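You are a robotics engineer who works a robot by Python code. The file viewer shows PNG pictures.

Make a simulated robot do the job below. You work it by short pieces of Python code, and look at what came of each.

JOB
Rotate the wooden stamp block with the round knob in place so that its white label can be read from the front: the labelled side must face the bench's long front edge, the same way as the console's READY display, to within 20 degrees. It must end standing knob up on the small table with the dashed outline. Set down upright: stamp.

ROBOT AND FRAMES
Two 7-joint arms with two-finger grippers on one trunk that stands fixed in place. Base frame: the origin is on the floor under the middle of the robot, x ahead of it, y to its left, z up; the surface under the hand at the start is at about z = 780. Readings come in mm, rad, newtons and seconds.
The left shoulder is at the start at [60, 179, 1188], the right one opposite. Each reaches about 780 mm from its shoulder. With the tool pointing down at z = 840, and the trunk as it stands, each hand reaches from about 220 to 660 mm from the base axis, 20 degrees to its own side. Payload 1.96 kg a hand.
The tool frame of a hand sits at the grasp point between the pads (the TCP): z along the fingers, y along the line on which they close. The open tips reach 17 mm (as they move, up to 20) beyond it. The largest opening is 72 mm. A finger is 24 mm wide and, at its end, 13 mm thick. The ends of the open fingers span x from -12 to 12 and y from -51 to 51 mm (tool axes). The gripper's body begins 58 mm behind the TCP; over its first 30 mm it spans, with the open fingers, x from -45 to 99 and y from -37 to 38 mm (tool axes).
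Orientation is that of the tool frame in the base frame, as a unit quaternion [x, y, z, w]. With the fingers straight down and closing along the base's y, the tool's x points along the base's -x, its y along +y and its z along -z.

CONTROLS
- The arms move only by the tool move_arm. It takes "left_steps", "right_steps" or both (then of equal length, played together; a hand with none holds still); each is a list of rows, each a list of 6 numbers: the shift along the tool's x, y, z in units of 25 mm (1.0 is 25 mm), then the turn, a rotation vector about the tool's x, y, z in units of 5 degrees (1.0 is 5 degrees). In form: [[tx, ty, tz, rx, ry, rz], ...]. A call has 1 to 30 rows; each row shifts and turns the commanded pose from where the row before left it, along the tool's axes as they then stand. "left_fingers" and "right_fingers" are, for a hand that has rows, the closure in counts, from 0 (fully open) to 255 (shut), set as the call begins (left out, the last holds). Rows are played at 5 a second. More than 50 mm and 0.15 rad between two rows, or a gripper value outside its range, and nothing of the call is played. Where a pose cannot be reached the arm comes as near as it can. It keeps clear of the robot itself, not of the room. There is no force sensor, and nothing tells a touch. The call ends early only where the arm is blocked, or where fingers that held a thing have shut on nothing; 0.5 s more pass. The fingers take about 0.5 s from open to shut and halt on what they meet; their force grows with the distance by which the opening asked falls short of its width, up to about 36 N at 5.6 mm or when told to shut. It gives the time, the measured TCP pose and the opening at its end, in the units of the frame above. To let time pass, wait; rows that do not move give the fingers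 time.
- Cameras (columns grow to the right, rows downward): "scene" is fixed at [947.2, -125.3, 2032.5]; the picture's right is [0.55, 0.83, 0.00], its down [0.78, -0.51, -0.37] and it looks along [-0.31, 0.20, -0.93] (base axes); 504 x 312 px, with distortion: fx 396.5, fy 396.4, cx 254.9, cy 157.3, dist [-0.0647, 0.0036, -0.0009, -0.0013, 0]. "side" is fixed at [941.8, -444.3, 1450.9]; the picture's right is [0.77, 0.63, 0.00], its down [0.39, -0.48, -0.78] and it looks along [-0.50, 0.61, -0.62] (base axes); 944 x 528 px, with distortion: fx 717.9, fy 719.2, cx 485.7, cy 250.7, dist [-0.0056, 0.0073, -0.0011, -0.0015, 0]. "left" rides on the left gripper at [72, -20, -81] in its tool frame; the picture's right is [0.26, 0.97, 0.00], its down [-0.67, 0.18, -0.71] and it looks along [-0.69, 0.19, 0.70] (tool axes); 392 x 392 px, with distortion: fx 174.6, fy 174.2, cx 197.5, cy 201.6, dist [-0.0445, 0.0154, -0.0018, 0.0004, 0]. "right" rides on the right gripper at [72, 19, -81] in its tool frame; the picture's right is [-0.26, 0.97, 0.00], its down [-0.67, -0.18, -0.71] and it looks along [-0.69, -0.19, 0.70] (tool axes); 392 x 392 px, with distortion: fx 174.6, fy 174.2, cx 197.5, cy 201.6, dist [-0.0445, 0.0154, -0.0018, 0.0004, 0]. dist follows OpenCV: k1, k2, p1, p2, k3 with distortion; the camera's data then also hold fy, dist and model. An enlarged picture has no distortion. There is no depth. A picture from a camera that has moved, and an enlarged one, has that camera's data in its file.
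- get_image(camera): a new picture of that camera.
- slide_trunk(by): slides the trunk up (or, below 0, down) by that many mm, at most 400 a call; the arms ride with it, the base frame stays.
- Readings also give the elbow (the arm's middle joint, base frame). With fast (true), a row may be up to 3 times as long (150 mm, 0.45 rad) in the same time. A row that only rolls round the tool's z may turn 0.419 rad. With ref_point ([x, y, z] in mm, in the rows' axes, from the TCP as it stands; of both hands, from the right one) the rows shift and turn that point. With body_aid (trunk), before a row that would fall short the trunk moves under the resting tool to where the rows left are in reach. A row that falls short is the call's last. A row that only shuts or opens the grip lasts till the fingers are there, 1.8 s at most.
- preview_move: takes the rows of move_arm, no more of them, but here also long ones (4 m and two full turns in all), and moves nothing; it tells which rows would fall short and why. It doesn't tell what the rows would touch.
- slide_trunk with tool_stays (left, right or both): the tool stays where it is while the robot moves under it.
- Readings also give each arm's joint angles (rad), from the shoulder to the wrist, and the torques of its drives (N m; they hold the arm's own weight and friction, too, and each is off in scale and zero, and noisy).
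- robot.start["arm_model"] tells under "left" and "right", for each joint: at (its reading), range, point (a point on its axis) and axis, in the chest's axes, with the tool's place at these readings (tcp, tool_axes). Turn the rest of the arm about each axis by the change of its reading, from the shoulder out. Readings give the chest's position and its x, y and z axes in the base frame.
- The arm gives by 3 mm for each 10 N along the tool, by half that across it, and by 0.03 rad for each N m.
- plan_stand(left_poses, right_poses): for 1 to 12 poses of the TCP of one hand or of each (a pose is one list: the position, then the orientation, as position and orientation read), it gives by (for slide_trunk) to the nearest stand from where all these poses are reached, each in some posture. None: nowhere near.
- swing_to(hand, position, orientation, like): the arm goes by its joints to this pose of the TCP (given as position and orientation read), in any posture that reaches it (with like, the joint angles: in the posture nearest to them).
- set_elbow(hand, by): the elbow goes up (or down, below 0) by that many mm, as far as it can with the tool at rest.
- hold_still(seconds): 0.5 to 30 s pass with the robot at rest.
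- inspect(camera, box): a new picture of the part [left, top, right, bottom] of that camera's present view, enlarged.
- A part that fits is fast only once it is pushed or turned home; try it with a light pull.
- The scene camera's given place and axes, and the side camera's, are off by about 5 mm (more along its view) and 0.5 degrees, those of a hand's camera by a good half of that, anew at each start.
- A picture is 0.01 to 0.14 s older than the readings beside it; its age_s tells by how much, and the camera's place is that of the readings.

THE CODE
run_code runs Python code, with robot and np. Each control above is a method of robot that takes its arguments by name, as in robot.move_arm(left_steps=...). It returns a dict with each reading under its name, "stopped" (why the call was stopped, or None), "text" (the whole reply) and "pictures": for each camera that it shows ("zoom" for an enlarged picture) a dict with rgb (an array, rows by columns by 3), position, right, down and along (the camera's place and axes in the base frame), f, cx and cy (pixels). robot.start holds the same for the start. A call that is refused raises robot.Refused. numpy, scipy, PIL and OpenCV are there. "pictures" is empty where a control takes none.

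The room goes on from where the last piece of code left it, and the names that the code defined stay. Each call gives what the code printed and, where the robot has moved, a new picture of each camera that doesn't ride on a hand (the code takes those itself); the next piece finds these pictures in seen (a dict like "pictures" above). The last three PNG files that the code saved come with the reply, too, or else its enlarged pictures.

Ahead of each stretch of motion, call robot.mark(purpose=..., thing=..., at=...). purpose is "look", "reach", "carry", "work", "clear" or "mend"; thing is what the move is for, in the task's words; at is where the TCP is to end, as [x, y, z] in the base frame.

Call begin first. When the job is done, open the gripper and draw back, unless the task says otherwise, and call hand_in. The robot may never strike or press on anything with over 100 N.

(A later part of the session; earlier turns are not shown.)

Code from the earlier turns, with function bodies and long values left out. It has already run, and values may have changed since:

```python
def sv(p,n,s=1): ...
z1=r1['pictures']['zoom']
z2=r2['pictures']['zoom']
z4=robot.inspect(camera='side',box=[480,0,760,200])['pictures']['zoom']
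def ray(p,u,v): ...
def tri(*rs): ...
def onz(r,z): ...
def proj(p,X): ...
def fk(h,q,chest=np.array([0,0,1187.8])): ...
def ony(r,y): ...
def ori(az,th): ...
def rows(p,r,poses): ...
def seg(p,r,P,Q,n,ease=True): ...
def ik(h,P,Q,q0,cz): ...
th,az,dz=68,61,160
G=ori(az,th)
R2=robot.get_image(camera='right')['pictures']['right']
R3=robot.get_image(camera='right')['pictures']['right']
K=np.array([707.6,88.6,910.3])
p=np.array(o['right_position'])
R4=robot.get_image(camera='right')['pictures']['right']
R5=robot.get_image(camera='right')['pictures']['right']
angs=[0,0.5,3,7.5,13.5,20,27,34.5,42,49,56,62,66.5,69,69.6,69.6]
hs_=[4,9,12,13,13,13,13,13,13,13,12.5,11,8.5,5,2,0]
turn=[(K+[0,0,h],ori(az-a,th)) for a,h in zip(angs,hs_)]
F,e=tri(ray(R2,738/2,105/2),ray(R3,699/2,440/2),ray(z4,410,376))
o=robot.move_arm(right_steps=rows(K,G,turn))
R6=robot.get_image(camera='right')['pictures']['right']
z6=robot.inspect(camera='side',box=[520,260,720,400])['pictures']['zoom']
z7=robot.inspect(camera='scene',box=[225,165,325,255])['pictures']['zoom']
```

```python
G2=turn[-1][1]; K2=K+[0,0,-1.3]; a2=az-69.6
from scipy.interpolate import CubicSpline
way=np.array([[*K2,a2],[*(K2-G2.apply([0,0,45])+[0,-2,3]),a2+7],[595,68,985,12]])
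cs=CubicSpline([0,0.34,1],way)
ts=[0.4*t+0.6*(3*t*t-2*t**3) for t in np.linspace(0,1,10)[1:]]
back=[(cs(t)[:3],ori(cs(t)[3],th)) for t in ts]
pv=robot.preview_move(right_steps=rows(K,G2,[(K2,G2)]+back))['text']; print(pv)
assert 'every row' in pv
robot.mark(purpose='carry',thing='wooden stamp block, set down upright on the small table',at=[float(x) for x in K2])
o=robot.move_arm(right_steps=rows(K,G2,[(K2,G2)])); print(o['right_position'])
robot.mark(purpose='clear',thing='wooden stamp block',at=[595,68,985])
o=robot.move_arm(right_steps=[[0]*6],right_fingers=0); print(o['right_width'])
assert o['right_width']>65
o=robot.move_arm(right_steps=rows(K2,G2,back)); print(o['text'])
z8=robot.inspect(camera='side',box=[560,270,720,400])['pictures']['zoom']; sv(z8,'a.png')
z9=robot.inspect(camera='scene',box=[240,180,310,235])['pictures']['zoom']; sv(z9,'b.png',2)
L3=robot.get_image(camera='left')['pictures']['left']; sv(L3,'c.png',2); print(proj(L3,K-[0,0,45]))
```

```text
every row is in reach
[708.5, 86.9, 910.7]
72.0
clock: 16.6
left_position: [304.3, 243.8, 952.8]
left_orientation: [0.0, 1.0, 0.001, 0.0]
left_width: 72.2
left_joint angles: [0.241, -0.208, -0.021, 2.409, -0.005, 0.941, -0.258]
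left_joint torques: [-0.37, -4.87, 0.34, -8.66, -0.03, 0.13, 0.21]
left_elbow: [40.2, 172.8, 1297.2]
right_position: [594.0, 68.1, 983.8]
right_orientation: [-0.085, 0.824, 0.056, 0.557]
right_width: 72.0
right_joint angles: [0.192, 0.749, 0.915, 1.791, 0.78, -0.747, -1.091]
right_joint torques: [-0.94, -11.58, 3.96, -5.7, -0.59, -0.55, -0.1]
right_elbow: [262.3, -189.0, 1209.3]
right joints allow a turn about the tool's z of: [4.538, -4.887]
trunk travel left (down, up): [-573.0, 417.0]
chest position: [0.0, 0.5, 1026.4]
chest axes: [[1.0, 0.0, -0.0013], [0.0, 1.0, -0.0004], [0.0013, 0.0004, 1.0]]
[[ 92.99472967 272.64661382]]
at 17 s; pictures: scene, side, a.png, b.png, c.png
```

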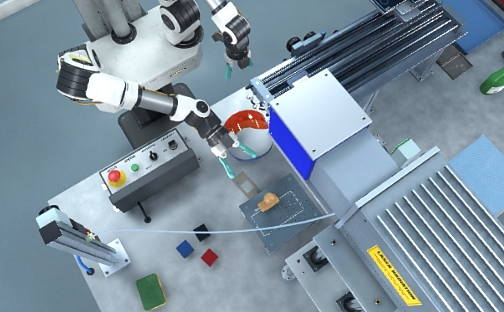

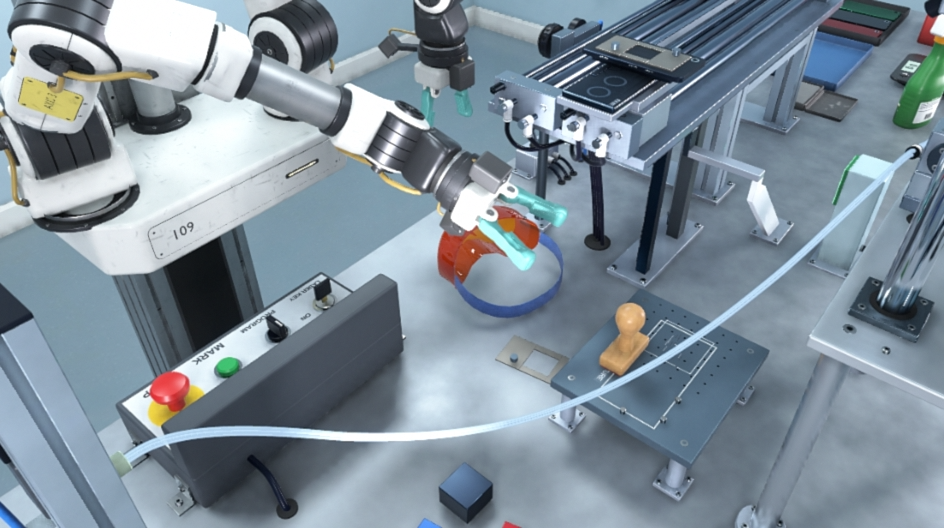

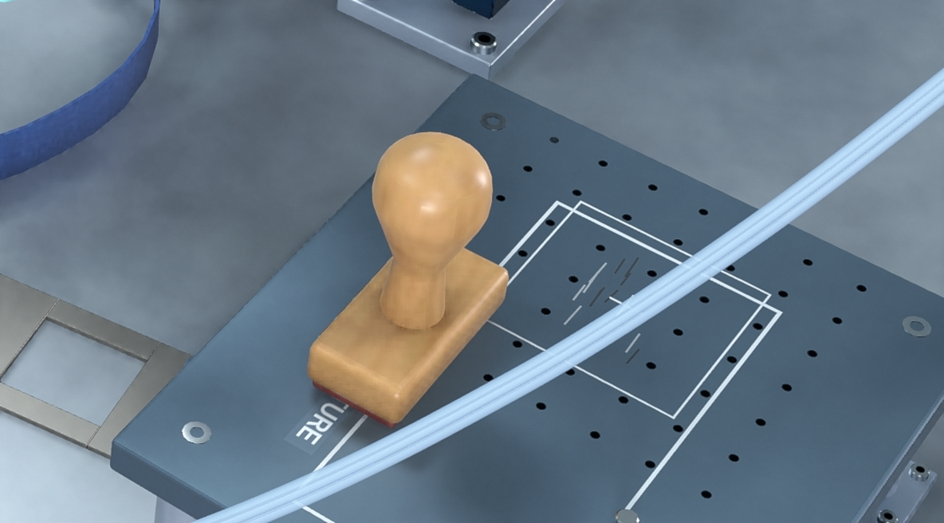

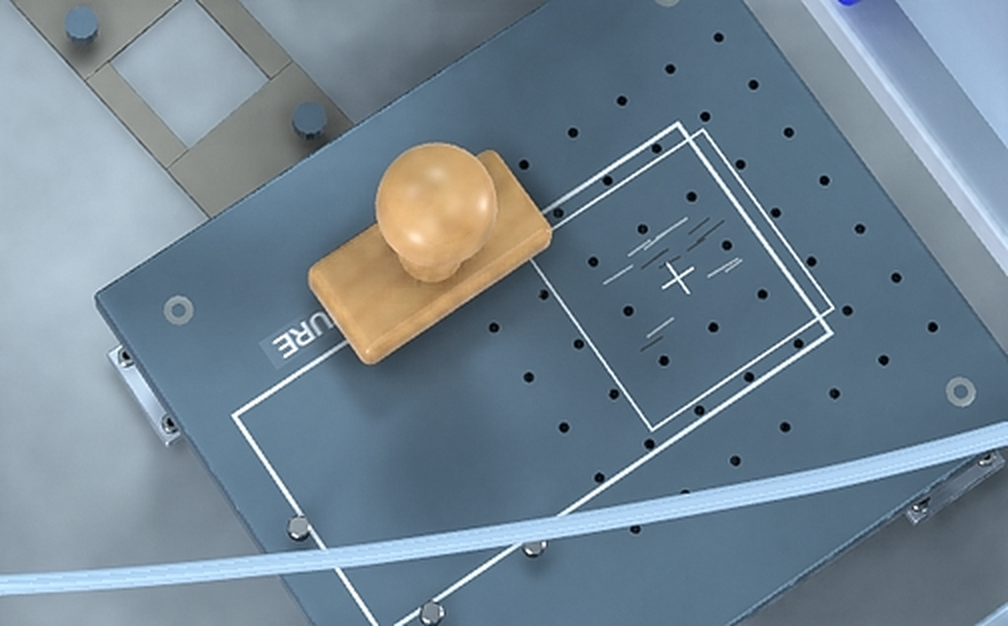

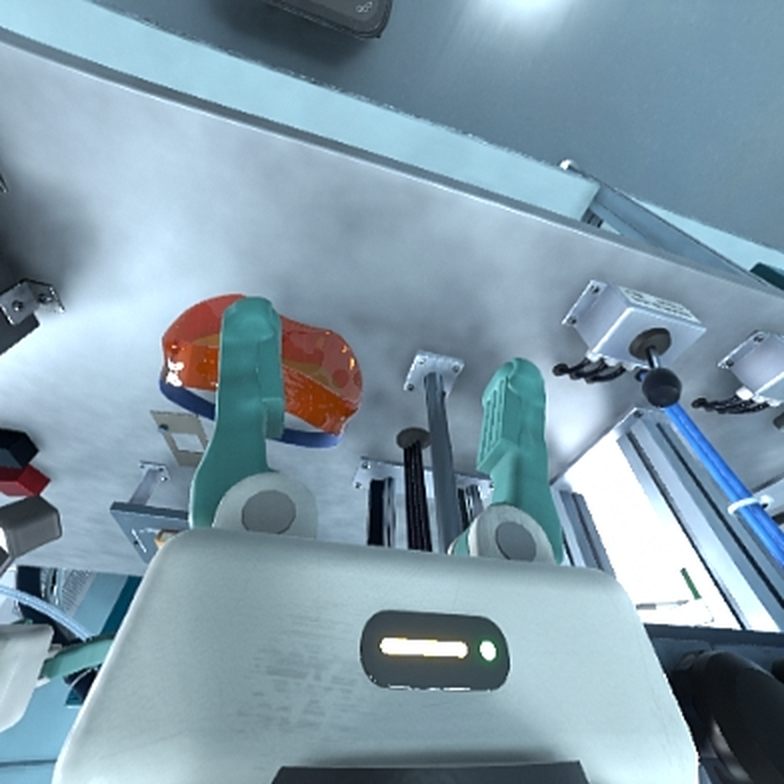

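```python
a=onz(ray(z9,378/2,361/2),876); b=onz(ray(z9,548/2,245/2),876); print(a,b,np.degrees(np.arctan2(*(b-a)[1::-1])))
print('knob now',tri(ray(z8,432,189),ray(z9,436/2,201/2)),'before',tri(ray(z1,438,185),ray(z2,234,112)))
R7=robot.get_image(camera='right')['pictures']['right']; sv({'rgb':R7['rgb'][::-1,::-1]},'a.png',2)
```

```text
[728.   52.3 876. ] [726.8 107.5 876. ] 91.2453642667684
knob now (array([710.7,  81.1, 921.9]), [0.5, 0.5]) before (array([711.2,  83.8, 921.6]), [0.3, 0.3])
at 17 s; pictures: a.png
```

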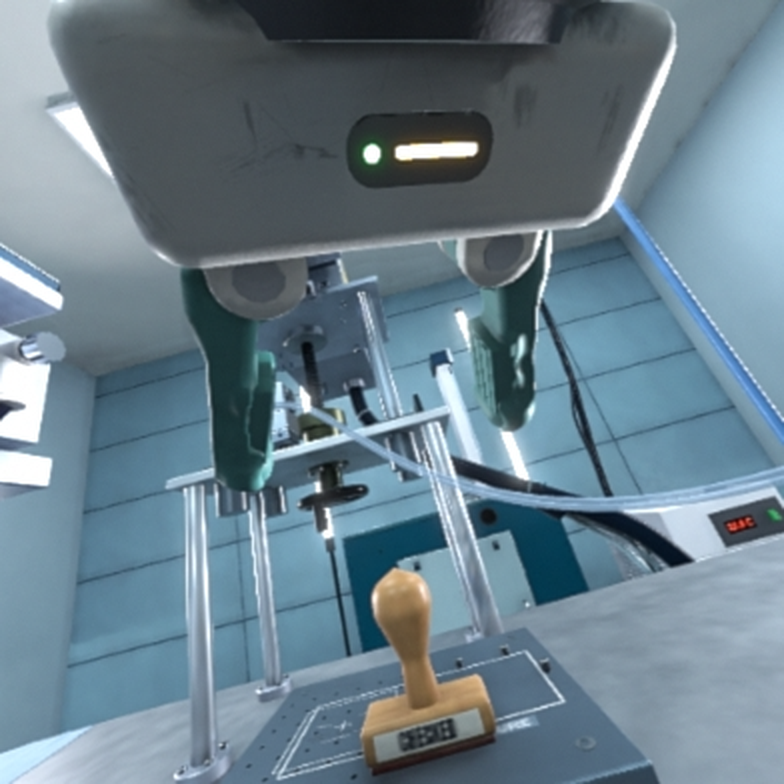

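Request:
hand_in()

```text
Handed in.
```

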